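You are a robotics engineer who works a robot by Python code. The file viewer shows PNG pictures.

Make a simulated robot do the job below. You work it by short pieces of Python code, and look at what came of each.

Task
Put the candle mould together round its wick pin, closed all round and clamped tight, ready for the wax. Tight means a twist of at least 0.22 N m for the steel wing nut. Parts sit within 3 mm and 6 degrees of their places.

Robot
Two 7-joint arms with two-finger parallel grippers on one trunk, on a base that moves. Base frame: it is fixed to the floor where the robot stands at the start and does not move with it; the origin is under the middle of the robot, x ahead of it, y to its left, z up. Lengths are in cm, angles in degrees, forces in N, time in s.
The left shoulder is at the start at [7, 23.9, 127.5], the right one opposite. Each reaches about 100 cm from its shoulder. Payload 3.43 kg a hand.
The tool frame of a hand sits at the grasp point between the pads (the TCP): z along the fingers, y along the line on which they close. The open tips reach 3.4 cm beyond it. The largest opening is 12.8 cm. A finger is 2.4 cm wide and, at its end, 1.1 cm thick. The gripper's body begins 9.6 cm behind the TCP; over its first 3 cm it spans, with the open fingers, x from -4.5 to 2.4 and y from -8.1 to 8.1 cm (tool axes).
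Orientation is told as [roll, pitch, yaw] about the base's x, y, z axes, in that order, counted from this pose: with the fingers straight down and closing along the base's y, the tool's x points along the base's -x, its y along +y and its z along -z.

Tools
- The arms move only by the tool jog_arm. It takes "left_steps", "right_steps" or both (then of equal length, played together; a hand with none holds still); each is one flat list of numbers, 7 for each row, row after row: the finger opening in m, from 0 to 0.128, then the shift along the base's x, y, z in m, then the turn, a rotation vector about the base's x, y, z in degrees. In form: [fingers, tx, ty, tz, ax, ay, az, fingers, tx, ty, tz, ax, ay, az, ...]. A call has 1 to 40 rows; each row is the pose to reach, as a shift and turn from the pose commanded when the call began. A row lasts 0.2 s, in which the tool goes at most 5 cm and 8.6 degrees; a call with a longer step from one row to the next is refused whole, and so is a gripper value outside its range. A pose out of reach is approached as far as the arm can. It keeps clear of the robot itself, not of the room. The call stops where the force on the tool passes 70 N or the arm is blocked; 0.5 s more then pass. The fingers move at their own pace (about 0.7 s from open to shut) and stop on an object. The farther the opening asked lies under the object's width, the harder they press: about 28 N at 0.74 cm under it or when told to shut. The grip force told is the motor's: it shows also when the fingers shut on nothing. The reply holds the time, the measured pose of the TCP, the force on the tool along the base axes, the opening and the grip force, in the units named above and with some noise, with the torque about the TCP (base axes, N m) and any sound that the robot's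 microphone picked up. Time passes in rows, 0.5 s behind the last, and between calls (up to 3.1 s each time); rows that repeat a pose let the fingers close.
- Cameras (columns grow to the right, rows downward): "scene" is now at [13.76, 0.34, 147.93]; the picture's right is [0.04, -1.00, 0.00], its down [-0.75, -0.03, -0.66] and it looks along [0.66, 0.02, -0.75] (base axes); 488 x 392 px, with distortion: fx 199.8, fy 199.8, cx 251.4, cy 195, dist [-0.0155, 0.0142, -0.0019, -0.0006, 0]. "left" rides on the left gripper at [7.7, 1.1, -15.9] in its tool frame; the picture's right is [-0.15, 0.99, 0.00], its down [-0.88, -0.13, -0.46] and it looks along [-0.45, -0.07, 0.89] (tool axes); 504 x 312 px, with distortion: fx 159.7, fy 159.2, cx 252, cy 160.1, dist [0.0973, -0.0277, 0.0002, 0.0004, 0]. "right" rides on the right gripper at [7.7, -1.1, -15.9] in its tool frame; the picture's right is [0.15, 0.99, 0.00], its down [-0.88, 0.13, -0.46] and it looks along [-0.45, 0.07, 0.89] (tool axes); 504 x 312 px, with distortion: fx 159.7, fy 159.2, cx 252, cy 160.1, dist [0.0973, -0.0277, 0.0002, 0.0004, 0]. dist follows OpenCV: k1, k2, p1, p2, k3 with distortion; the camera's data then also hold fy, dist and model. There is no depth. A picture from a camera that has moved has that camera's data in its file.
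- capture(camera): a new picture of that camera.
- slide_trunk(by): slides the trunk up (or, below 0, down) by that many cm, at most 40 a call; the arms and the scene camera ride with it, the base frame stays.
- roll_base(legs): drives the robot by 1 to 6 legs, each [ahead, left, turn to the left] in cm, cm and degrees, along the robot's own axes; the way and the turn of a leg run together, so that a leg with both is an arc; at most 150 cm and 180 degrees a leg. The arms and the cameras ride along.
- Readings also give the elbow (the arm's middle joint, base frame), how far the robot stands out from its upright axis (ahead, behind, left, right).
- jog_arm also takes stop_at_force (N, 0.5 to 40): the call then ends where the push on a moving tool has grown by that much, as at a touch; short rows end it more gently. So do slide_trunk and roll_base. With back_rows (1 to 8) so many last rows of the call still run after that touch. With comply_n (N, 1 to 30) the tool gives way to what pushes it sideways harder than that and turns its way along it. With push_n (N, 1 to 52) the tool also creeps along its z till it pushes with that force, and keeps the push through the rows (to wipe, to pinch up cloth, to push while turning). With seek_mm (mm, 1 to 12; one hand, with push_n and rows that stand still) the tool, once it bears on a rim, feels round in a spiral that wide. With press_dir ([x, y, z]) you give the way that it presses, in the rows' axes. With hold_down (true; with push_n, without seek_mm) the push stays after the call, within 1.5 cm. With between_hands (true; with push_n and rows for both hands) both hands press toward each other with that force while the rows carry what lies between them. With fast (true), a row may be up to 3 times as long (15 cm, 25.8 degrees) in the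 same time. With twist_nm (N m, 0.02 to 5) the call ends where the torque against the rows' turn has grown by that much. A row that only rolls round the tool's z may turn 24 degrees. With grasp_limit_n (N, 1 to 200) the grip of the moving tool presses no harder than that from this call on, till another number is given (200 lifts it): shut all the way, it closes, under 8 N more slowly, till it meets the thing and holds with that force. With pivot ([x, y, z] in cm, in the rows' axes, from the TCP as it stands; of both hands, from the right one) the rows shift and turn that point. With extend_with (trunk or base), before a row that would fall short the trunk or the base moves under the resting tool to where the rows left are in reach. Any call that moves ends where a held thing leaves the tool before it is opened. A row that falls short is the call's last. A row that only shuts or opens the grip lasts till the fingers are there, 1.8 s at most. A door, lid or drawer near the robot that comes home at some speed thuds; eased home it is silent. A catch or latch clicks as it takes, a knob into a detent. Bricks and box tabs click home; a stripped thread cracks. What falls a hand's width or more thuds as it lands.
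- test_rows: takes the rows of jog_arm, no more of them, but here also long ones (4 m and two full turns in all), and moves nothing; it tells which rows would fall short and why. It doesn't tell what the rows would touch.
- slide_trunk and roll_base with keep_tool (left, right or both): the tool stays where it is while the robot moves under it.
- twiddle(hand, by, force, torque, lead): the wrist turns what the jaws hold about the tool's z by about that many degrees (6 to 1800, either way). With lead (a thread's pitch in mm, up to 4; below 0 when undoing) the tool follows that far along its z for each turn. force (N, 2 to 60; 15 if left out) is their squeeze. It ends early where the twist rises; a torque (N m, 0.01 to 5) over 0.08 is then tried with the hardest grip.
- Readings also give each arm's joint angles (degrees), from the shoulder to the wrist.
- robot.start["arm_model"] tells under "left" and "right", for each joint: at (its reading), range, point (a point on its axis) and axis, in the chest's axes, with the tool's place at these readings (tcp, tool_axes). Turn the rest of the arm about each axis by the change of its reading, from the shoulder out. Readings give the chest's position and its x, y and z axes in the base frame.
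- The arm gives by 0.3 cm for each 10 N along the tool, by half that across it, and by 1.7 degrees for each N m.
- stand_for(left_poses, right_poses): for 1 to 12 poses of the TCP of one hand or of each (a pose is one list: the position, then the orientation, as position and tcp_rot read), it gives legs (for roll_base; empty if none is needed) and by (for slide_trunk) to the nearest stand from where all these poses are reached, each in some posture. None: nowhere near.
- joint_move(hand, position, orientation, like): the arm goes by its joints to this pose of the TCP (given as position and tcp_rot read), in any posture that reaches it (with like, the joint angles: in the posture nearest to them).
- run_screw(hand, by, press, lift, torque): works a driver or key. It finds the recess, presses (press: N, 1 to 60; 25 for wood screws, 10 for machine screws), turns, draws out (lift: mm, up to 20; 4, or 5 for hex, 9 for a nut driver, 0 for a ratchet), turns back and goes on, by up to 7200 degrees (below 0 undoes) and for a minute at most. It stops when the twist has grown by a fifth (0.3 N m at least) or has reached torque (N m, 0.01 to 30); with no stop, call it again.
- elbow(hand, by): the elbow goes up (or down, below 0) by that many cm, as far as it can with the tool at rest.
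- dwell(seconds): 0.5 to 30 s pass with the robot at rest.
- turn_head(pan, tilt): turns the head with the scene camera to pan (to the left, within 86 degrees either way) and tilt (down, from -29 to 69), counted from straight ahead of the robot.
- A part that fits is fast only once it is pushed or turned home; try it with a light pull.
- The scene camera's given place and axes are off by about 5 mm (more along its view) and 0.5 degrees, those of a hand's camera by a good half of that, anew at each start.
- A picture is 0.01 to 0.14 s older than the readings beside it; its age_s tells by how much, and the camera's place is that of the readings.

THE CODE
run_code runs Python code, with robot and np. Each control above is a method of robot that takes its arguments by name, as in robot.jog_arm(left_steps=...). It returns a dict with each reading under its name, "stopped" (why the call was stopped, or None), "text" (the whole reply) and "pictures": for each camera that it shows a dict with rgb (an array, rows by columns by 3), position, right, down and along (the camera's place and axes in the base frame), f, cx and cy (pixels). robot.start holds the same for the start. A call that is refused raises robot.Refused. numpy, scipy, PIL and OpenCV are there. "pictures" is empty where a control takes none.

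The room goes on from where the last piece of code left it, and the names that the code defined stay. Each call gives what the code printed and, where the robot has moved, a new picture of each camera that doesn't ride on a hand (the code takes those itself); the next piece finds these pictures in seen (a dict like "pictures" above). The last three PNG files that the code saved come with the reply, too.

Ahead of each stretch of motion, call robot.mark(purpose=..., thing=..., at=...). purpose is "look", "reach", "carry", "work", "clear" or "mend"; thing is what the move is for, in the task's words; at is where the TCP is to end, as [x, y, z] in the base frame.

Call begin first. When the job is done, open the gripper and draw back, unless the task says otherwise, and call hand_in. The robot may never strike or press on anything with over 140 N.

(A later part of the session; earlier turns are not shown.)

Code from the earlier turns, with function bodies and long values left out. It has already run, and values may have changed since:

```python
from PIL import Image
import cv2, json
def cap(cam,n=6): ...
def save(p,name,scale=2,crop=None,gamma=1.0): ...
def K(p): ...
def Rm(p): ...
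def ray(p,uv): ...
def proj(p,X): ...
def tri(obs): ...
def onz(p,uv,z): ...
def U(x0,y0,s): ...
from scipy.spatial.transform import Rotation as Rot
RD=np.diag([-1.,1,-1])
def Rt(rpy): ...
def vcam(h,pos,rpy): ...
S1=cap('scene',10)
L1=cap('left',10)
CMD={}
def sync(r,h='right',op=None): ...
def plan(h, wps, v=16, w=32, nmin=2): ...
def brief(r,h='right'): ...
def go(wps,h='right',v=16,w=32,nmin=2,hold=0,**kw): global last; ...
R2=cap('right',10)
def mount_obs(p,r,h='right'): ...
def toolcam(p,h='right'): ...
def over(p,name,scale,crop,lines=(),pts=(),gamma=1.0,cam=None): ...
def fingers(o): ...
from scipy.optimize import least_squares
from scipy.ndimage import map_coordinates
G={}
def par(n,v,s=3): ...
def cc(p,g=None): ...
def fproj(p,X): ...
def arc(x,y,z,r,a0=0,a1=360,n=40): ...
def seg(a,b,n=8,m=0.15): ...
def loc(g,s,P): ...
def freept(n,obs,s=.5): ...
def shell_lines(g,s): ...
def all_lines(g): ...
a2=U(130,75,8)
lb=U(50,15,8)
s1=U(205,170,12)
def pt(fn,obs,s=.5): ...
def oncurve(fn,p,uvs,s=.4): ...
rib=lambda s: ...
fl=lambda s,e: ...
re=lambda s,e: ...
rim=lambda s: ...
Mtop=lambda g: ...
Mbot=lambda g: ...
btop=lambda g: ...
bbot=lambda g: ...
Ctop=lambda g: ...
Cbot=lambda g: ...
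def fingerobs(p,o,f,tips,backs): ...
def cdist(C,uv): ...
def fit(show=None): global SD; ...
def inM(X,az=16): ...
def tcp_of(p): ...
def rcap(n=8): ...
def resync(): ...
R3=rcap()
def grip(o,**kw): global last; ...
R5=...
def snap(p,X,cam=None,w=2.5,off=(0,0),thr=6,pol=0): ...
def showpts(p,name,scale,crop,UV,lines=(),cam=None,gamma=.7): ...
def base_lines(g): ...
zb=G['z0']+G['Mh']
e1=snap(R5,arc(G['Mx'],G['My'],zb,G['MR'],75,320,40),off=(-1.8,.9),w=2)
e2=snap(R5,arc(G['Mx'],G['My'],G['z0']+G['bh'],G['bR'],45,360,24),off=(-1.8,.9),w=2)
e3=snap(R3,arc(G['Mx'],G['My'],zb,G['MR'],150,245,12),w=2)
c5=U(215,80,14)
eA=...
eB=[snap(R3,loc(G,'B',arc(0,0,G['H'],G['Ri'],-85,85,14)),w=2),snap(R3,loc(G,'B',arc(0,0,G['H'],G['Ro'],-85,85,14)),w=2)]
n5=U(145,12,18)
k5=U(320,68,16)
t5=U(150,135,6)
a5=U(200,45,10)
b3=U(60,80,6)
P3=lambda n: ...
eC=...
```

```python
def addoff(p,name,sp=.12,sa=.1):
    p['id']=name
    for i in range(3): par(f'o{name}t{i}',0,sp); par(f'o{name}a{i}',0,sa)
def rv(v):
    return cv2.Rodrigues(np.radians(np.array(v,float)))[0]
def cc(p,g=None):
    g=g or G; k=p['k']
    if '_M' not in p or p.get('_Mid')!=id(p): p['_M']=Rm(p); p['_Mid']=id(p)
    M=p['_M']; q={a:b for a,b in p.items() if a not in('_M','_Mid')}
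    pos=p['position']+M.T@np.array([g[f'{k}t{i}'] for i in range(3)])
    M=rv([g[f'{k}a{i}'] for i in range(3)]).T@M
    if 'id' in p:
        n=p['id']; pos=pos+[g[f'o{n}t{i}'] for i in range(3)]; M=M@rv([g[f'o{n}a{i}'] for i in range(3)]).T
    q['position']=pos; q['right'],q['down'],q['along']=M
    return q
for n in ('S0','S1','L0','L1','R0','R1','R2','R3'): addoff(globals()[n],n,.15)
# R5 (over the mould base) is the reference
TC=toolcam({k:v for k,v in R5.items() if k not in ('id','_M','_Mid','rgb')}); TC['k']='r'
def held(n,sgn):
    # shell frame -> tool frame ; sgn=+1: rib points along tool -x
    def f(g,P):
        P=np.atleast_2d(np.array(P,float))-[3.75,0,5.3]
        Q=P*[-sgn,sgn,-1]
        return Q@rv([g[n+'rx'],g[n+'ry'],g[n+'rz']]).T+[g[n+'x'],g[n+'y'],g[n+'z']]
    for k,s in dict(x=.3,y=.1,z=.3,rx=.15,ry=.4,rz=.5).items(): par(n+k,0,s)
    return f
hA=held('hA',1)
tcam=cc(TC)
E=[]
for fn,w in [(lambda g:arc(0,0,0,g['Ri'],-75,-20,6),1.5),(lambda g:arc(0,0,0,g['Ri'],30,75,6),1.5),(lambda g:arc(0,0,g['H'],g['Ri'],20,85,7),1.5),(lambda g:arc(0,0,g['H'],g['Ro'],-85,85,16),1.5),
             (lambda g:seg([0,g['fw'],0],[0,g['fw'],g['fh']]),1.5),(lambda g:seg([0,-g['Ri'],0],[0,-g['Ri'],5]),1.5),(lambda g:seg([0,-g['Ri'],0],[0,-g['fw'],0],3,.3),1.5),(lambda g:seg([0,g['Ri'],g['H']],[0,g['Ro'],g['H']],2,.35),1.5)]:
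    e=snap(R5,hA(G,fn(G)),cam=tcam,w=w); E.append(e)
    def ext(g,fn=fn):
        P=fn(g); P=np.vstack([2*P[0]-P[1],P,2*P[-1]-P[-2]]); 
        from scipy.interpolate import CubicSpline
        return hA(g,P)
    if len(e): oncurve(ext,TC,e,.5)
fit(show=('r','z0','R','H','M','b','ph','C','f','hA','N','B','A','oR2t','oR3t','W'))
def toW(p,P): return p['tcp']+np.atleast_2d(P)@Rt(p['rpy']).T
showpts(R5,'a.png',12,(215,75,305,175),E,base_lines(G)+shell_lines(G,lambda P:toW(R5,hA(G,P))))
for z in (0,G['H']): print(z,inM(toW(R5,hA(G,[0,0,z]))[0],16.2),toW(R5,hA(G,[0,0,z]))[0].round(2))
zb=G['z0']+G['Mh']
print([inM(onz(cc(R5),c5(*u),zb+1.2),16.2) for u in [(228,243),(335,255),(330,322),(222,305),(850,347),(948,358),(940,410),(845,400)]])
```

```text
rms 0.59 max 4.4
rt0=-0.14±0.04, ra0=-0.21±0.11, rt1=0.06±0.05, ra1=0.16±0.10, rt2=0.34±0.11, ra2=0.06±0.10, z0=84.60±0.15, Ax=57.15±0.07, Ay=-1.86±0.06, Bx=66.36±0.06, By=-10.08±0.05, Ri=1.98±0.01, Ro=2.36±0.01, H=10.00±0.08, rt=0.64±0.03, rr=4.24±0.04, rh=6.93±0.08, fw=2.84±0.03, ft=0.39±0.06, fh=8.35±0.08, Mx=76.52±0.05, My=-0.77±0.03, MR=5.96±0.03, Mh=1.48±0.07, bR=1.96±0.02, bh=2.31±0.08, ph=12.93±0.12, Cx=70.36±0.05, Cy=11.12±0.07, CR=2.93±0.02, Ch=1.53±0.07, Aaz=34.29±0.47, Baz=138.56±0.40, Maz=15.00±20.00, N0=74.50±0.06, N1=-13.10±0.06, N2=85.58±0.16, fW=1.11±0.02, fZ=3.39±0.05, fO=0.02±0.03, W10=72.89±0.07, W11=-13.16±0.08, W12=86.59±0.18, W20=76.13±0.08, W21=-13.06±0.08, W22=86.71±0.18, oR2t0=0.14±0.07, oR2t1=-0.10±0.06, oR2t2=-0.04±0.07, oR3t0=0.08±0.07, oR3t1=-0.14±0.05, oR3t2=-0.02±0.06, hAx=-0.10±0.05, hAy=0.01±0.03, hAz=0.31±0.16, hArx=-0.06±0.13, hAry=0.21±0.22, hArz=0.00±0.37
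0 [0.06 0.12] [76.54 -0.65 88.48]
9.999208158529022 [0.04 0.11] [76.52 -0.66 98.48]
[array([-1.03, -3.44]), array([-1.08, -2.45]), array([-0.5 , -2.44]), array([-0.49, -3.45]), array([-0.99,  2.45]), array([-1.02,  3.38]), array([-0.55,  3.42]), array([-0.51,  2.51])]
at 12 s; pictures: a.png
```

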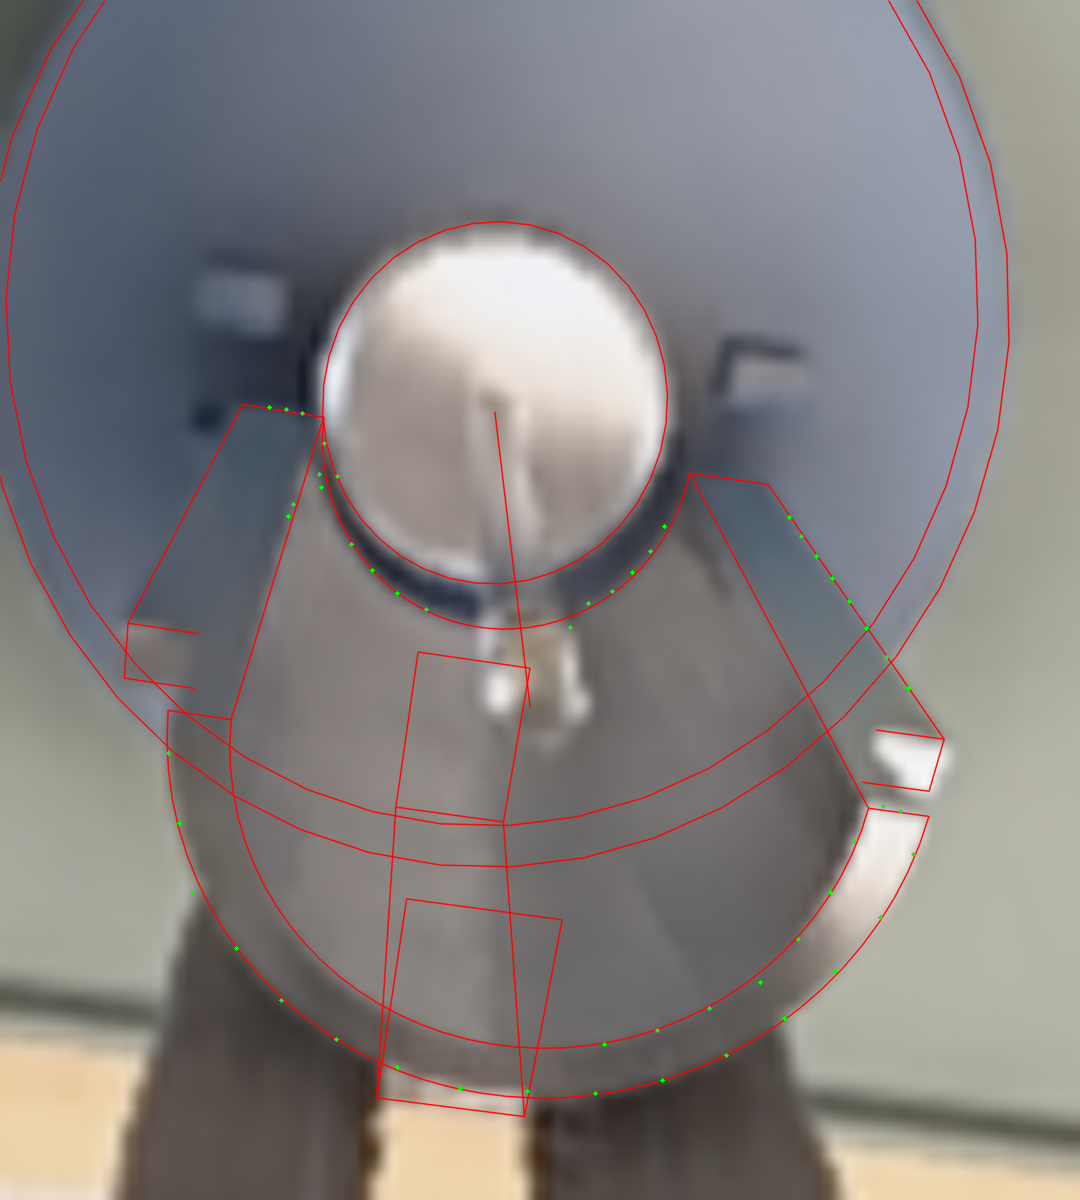

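```python
ux=np.array([np.cos(np.radians(16.2)),np.sin(np.radians(16.2)),0]); uy=np.array([-ux[1],ux[0],0]); uz=np.array([0,0,1.])
resync(); c=CMD['right']['p']
go([(c-0.03*ux-0.12*uy-0.95*uz,None,None)],v=2.5,stop_at_force=3)
R6=rcap(); print(R6['tcp'],R6['rpy'])
for z in (0,G['H']): print(z,inM(toW(R6,hA(G,[0,0,z]))[0],16.2),toW(R6,hA(G,[0,0,z]))[0].round(2))
over(R6,'a.png',12,(210,70,305,170),base_lines(G)+shell_lines(G,lambda P:toW(R6,hA(G,P)))[:3],cam=cc(R6),gamma=.7)
```

```text
actual [80.04  0.36 94.09] [-0.03 -0.33 16.2 ]
t 12.8 stop: None | position=[79.93, 0.36, 92.94] tcp_rot=[0.0, -0.3, 16.1] wrist_force=[-0.1, 0.1, -1.7] moment=[0.0, 0.0, 0.01] opening=1.33 grasp_force=27.7
    right joints allow a turn about the tool's z of: [330.0, -30.0]
[79.95100785  0.39848477 92.93809997] [ 0.13029786 -0.3364473  16.15514068]
0 [-0.02  0.2 ] [76.45 -0.59 87.32]
9.999208158529022 [-0.04  0.16] [76.43 -0.63 97.32]
at 13 s; pictures: scene, a.png
```

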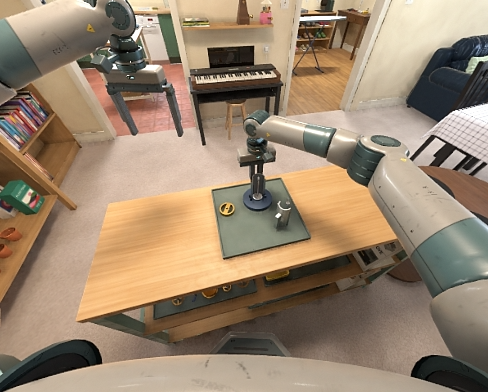

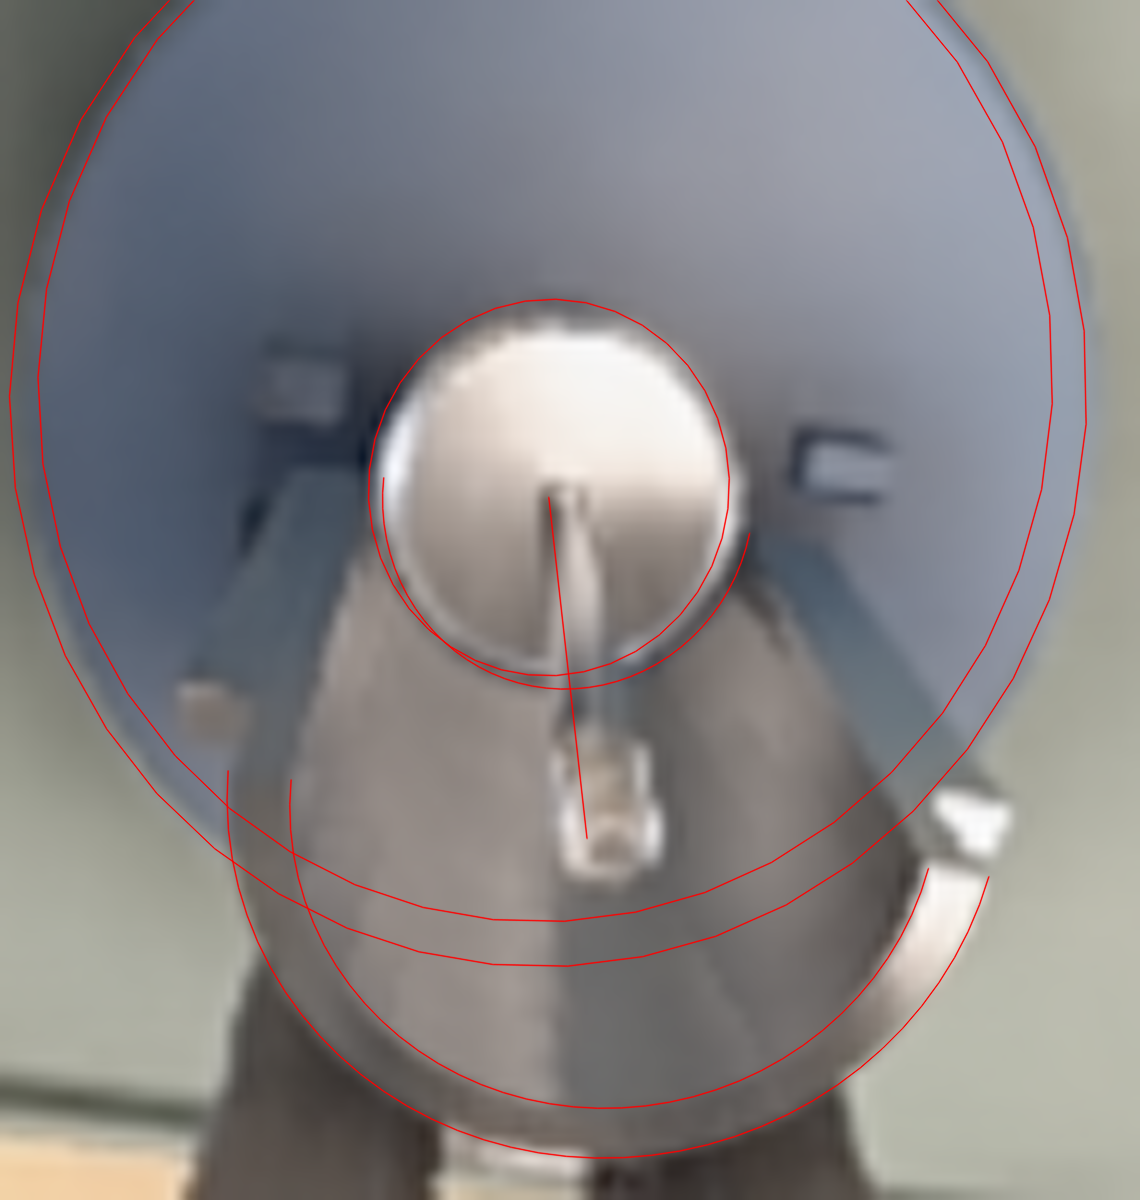

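```python
def locate(p,curves=(),points=(),sp=.2,sa=.1):
    # this picture's pose error from known things in it
    c0=cc({k:v for k,v in p.items() if k!='id'}); M=np.array([c0['right'],c0['down'],c0['along']])
    def cam(x):
        q=dict(c0); q['position']=c0['position']+x[:3]; q['right'],q['down'],q['along']=M@rv(x[3:]).T; return q
    def res(x):
        q=cam(x); return np.concatenate([cdist(fproj(q,C),np.array(uv))/.5 for C,uv in curves if len(uv)]+[(fproj(q,np.array(X,float))[0]-uv)/.5 for X,uv in points]+[x[:3]/sp,x[3:]/sa])
    s=least_squares(res,np.zeros(6),loss='soft_l1'); q=cam(s.x)
    t=cc(TC); Mt=np.array([t['right'],t['down'],t['along']]); R=np.array([q['right'],q['down'],q['along']]).T@Mt
    q['tcp']=q['position']-R@t['position']; q['rpy']=Rot.from_matrix(R@RD).as_euler('xyz',degrees=True)
    print('pose err',s.x.round(2),'rms',np.sqrt((s.fun**2).mean()).round(2),'tcp',q['tcp'].round(2),q['rpy'].round(2))
    return q
def chroma(p):
    q=dict(p); a=p['rgb']; q['rgb']=np.repeat(((a[...,2]-a[...,1])/(a.sum(2)/3+20)*150)[...,None],3,2); return q
zb=G['z0']+G['Mh']; pintop=np.array([G['Mx'],G['My'],G['z0']+G['ph']])
e1=snap(R6,arc(G['Mx'],G['My'],zb,G['MR'],75,320,40),off=(1.3,0),w=2)
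e2=snap(R6,arc(G['Mx'],G['My'],G['z0']+G['bh'],G['bR'],60,330,20),off=(1.3,0),w=1.5)
q6=locate(R6,[(Mtop(G),e1),(btop(G),e2)],[(pintop,U(210,70,12)(610,838))])
for z in (0,G['H']): print(z,inM(toW(q6,hA(G,[0,0,z]))[0],16.2),toW(q6,hA(G,[0,0,z]))[0].round(2))
def post_lines(): 
    c=np.array([G['Mx'],G['My'],G['z0']+G['Mh']+1.2])
    return [[c+sx*a*ux+sy*b*uy for a,b in ((.5,2.45),(1,2.45),(1,3.43),(.5,3.43),(.5,2.45))] for sx in(1,-1) for sy in(1,-1)]
showpts(R6,'a.png',10,(200,45,320,170),[e1,e2],base_lines(G)+post_lines()+shell_lines(G,lambda P:toW(q6,hA(G,P)))[:3],cam=q6)
```

```text
pose err [-0.02 -0.16  0.2  -0.01  0.05 -0.  ] rms 0.87 tcp [79.92  0.24 93.13] [ 0.13 -0.29 16.15]
0 [-0.1   0.05] [76.41 -0.75 87.52]
9.999208158529022 [-0.11  0.02] [76.4  -0.79 97.52]
at 13 s; pictures: a.png
```

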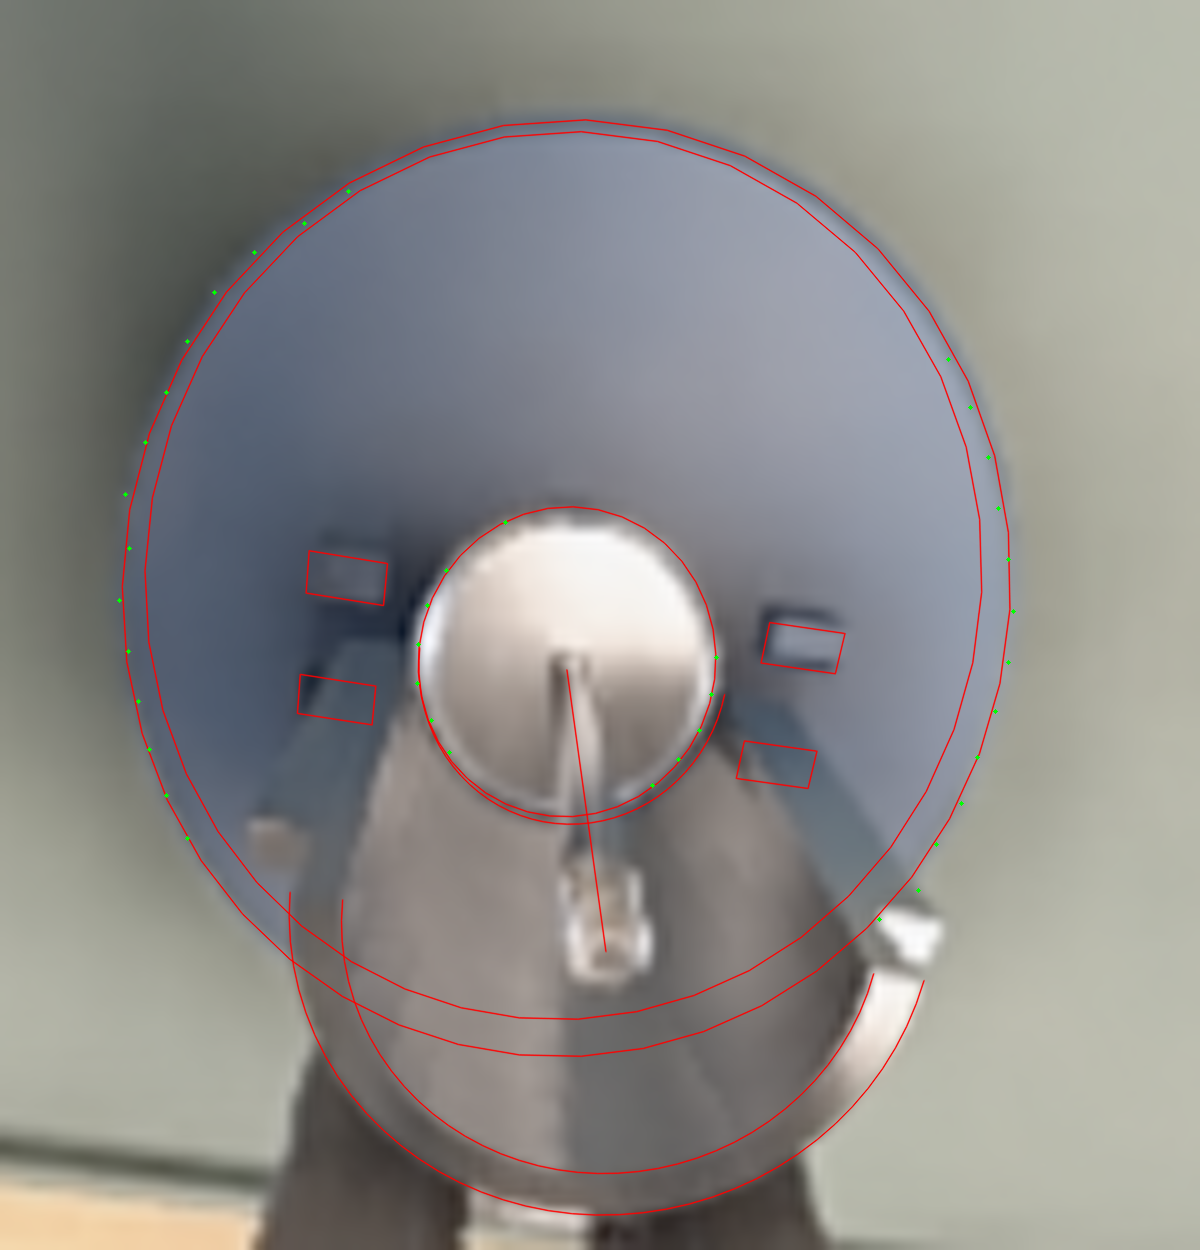

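```python
e1=snap(chroma(R6),arc(G['Mx'],G['My'],zb,G['MR'],75,320,50),cam=q6,w=2,thr=3)
q6=locate(R6,[(Mtop(G),e1),(btop(G),e2)],[(pintop,U(210,70,12)(610,838))])
d=inM(toW(q6,hA(G,[0,0,0]))[0],16.2); print(len(e1),d)
c=CMD['right']['p']
go([(c+0.05*ux-0.03*uy-0.3*uz,None,None),(c+0.05*ux-0.03*uy-1.7*uz,None,None)],v=1.2,stop_at_force=3)
R7=rcap(); print(R7['tcp'],R7['rpy'])
e1=snap(chroma(R7),arc(G['Mx'],G['My'],zb,G['MR'],75,320,50),w=3,thr=3)
q7=locate(R7,[(Mtop(G),e1)])
for z in (0,G['H']): print(z,inM(toW(q7,hA(G,[0,0,z]))[0],16.2),toW(q7,hA(G,[0,0,z]))[0].round(2))
showpts(R7,'a.png',10,(200,45,320,170),[e1],base_lines(G)+post_lines()+shell_lines(G,lambda P:toW(q7,hA(G,P)))[:3],cam=q7)
L7=cap('left');L7['k']='l'; save(L7,'b.png',10,(70,80,180,170),gamma=.8)
```

```text
pose err [ 0.01 -0.14  0.12  0.01 -0.   -0.  ] rms 0.52 tcp [79.96  0.26 93.06] [ 0.14 -0.34 16.15]
50 [-0.04  0.06]
t 15.2 stop: stopped in row 10 (right hand): the force on the tool changed by as much as was asked; the commanded pose now lies on the row's line, as far along as the tool got | position=[80.0, 0.27, 91.83] tcp_rot=[0.0, -0.2, 16.1] wrist_force=[-0.8, -0.1, 0.5] moment=[-0.03, 0.07, 0.01] opening=1.33 grasp_force=28.0
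    right joints allow a turn about the tool's z of: [330.0, -30.0]
    stopped in row 10 (right hand): the force on the tool changed by as much as was asked; the commanded pose now lies on the row's line, as far along as the tool got
[80.01335302  0.35115635 91.82039656] [-0.07530471 -0.23612604 16.2769525 ]
pose err [ 0.05 -0.08 -0.11 -0.01 -0.02 -0.  ] rms 0.55 tcp [80.07  0.27 91.71] [-0.09 -0.25 16.28]
0 [0.05 0.01] [76.56 -0.75 86.11]
9.999208158529022 [0.04 0.02] [76.55 -0.75 96.11]
at 15 s; pictures: scene, a.png, b.png
```

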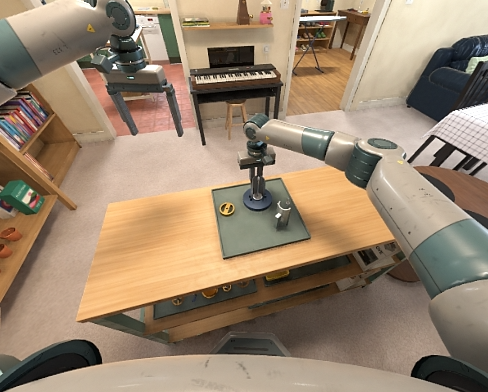

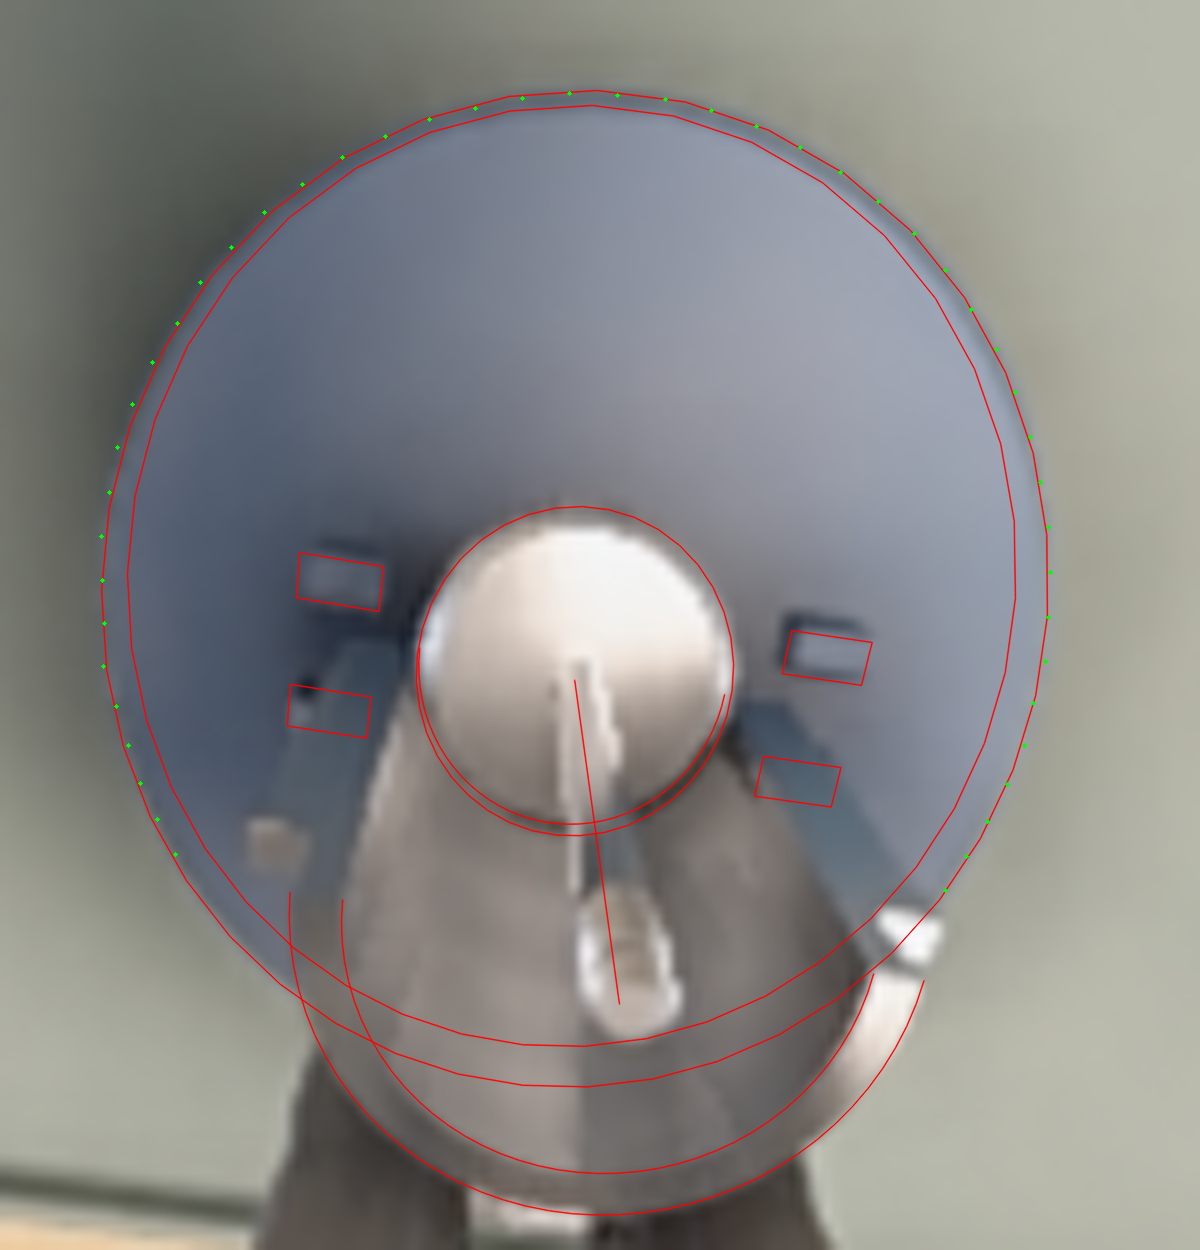

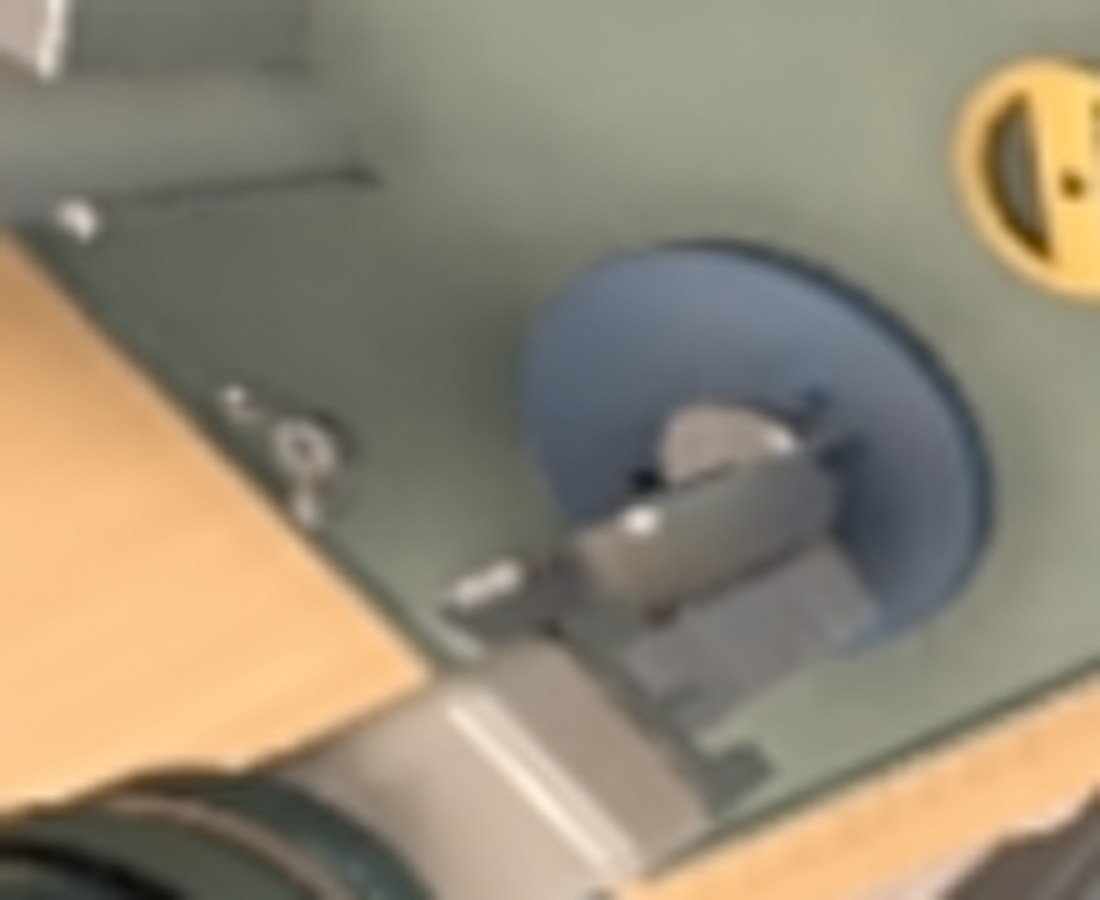

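```python
CMD['right'].update(p=np.array([80.02,0.27,91.75]),rpy=np.array([0,-0.25,16.2]))
robot.mark(purpose='clear',thing='first half of the candle mould',at=[80.3,0.35,102])
grip(3.6)
R8=rcap(); over(R8,'a.png',10,(200,45,320,170),base_lines(G)+shell_lines(G,lambda P:toW(q7,hA(G,P)))[:3],cam=q7,gamma=.7)
gB=loc(G,'B',[3.72,0,5.6])[0]; print(gB); yB=G['Baz']-180
robot.mark(purpose='reach',thing='second half of the candle mould',at=gB.round(1).tolist())
go([([80.3,0.35,96],None,None),([80.3,0.35,101],[0,0,16.2],None),([77,-1.5,104],[0,0,5],None),([gB[0]+2,gB[1]+.9,103],[0,0,yB+5],None),([gB[0],gB[1],99],[0,0,yB],None),(gB,None,None)],v=13,w=36)
R9=rcap(); print(R9['tcp'],R9['rpy'])
over(R9,'b.png',8,(180,90,330,210),shell_lines(G,'B'),cam=cc(R9),gamma=.7); save(R9,'c.png',3)
```

```text
t 15.7 stop: None | position=[80.04, 0.26, 91.8] tcp_rot=[-0.1, -0.1, 16.1] wrist_force=[0.9, -1.3, 0.3] moment=[0.02, -0.02, 0.05] opening=3.55 grasp_force=0.0
    left_mean force: [0.43, -0.25, -0.07]
    right_mean force: [-0.18, -0.32, 0.42]
    right joints allow a turn about the tool's z of: [330.0, -30.0]
[63.57264972 -7.62042253 90.19577688]
t 20.0 stop: None | position=[63.58, -7.72, 90.34] tcp_rot=[0.2, -0.2, -41.3] wrist_force=[-0.1, -0.4, 0.0] moment=[0.03, -0.05, -0.03] opening=3.55 grasp_force=0.0
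    right joints allow a turn about the tool's z of: [240.0, -110.0]
[63.55568487 -7.65395794 90.32130668] [  0.15182242  -0.20946754 -41.24966966]
at 20 s; pictures: scene, a.png, b.png, c.png
```

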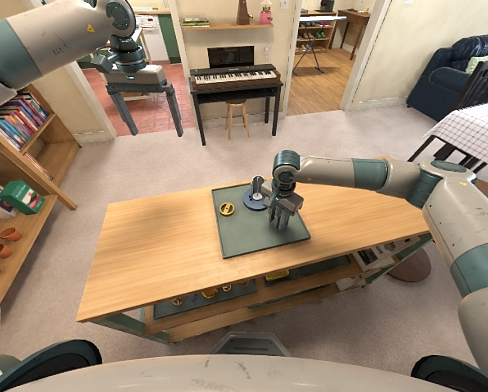

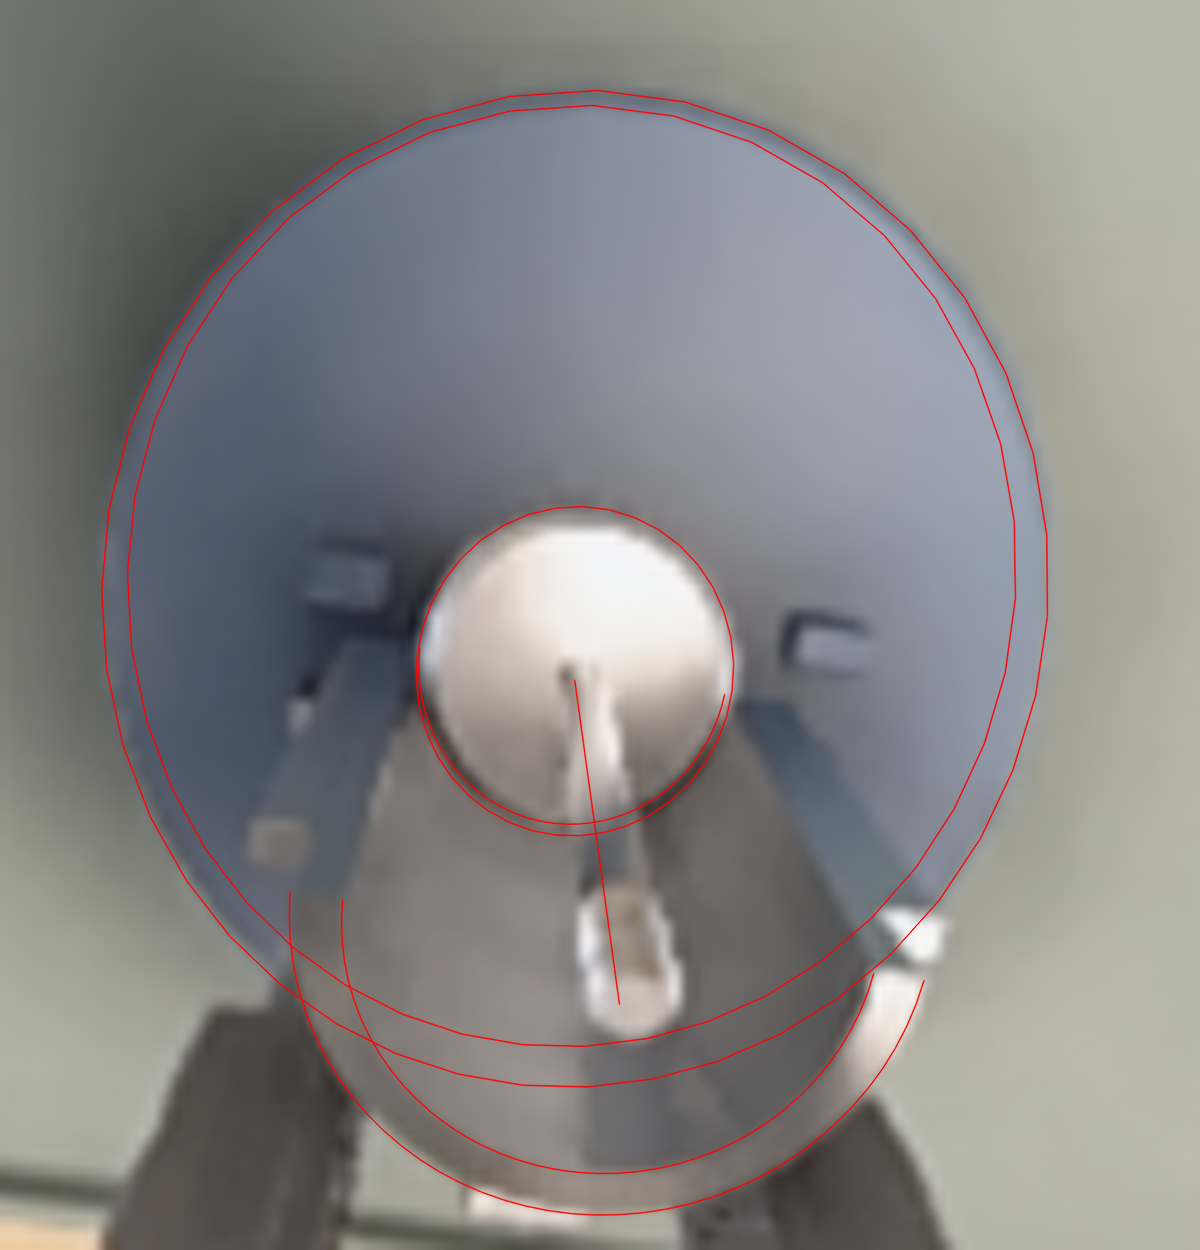

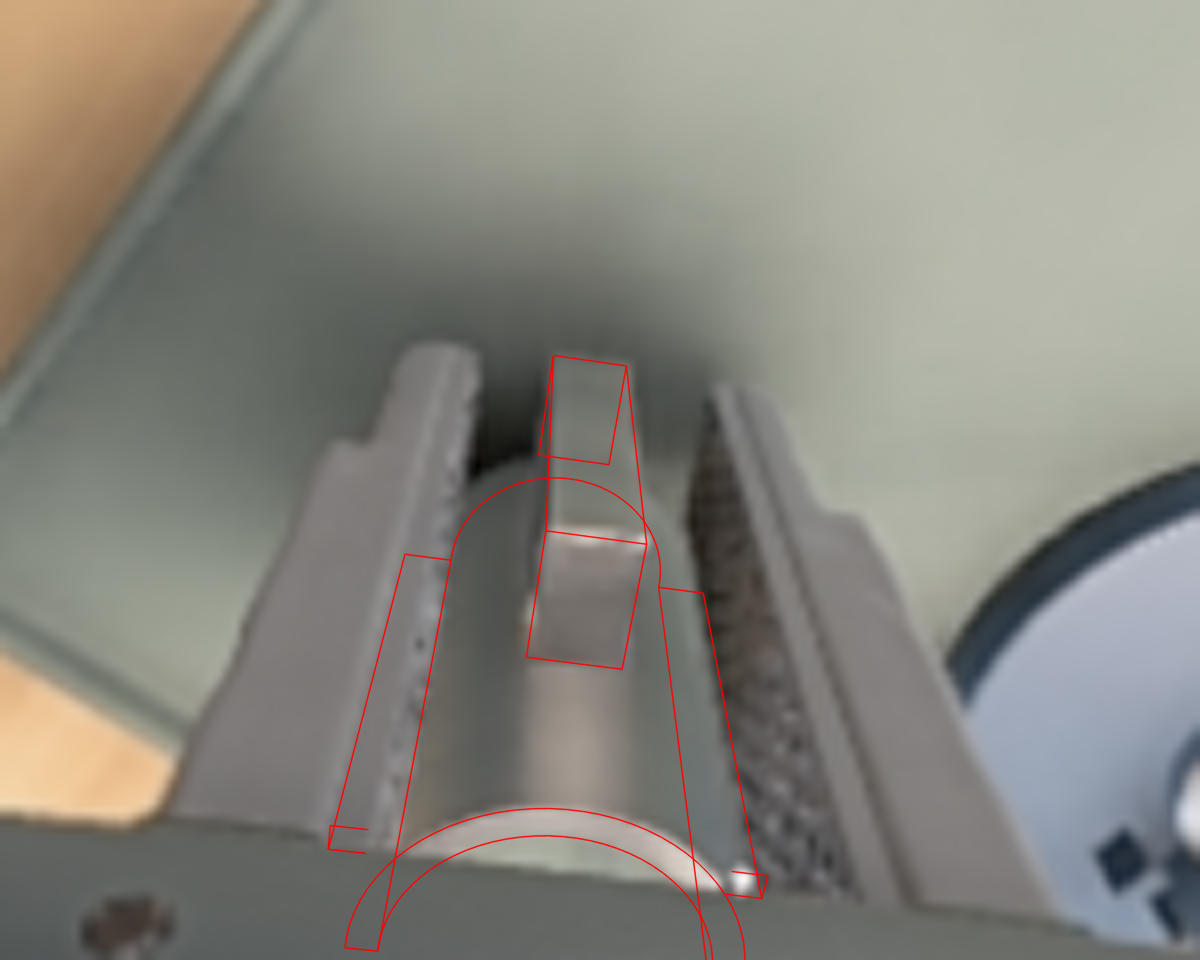

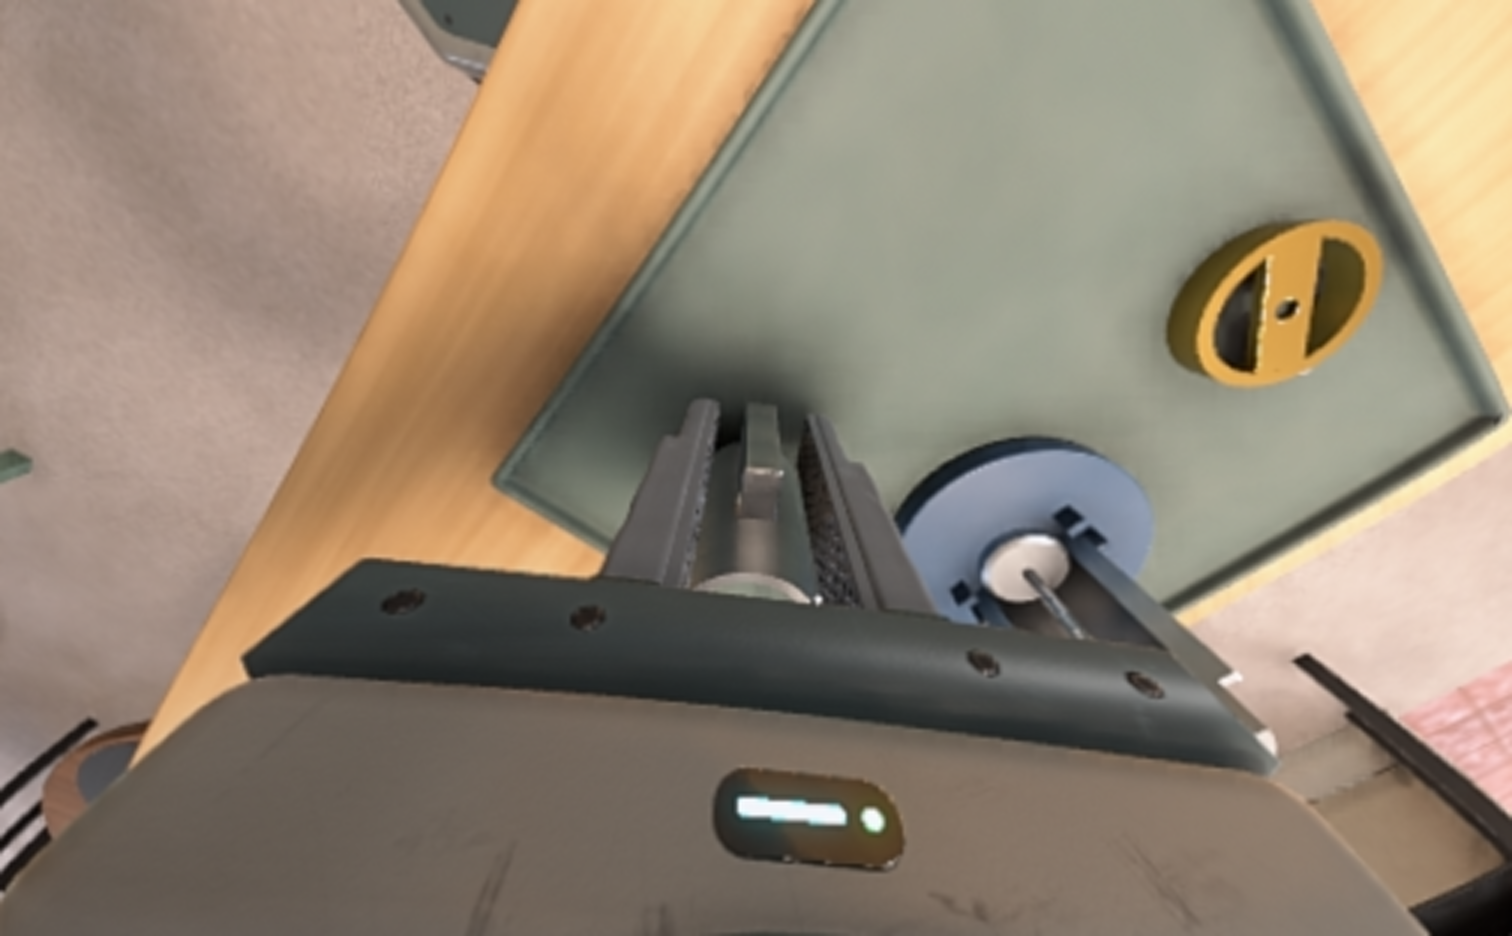

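```python
r=grip(0)
R10=rcap()
Mc=np.array([G['Mx'],G['My'],0])
if 1.0<r['right_opening']<1.5:
    t=Mc-3.75*ux
    robot.mark(purpose='carry',thing='second half of the candle mould',at=[round(t[0],1),round(t[1],1),91.7])
    c=CMD['right']['p']
    go([(c+[0.1,0.1,2.2],None,None),(Mc-8.5*ux-0.3*uy+94.0*uz,[0,0,13],None),(Mc-4.5*ux+93.7*uz,[0,0,16.2],None)],v=7,w=34)
    R11=rcap(); print(R11['tcp'],R11['rpy'])
    hB=held('hB',-1); G['hBz']=0.35
    over(R11,'a.png',8,(180,90,330,210),base_lines(G)+post_lines()+shell_lines(G,lambda P:toW(R11,hB(G,P))),cam=cc(R11),gamma=.7); save(R11,'b.png',10,(195,105,315,210),gamma=.7)
    L11=cap('left');L11['k']='l'; save(L11,'c.png',10,(70,80,180,170),gamma=.8)
```

```text
t 20.6 stop: None | position=[63.56, -7.67, 90.33] tcp_rot=[-0.1, -0.1, -41.8] wrist_force=[0.7, -0.2, -0.2] moment=[-0.03, 0.0, 0.01] opening=1.36 grasp_force=28.0
    left_mean force: [0.0, -0.32, -0.32]
    right_mean force: [-0.05, 0.17, -0.07]
    right joints allow a turn about the tool's z of: [240.0, -110.0]
t 24.7 stop: None | position=[72.15, -2.15, 93.73] tcp_rot=[-0.1, 0.2, 16.1] wrist_force=[-1.1, 0.8, -0.5] moment=[-0.02, 0.0, -0.02] opening=1.36 grasp_force=28.0
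    right joints allow a turn about the tool's z of: [310.0, -40.0]
[72.17345587 -1.98657311 93.84240045] [-0.05986267 -0.02656953 16.15120247]
at 25 s; pictures: scene, a.png, b.png, c.png
```

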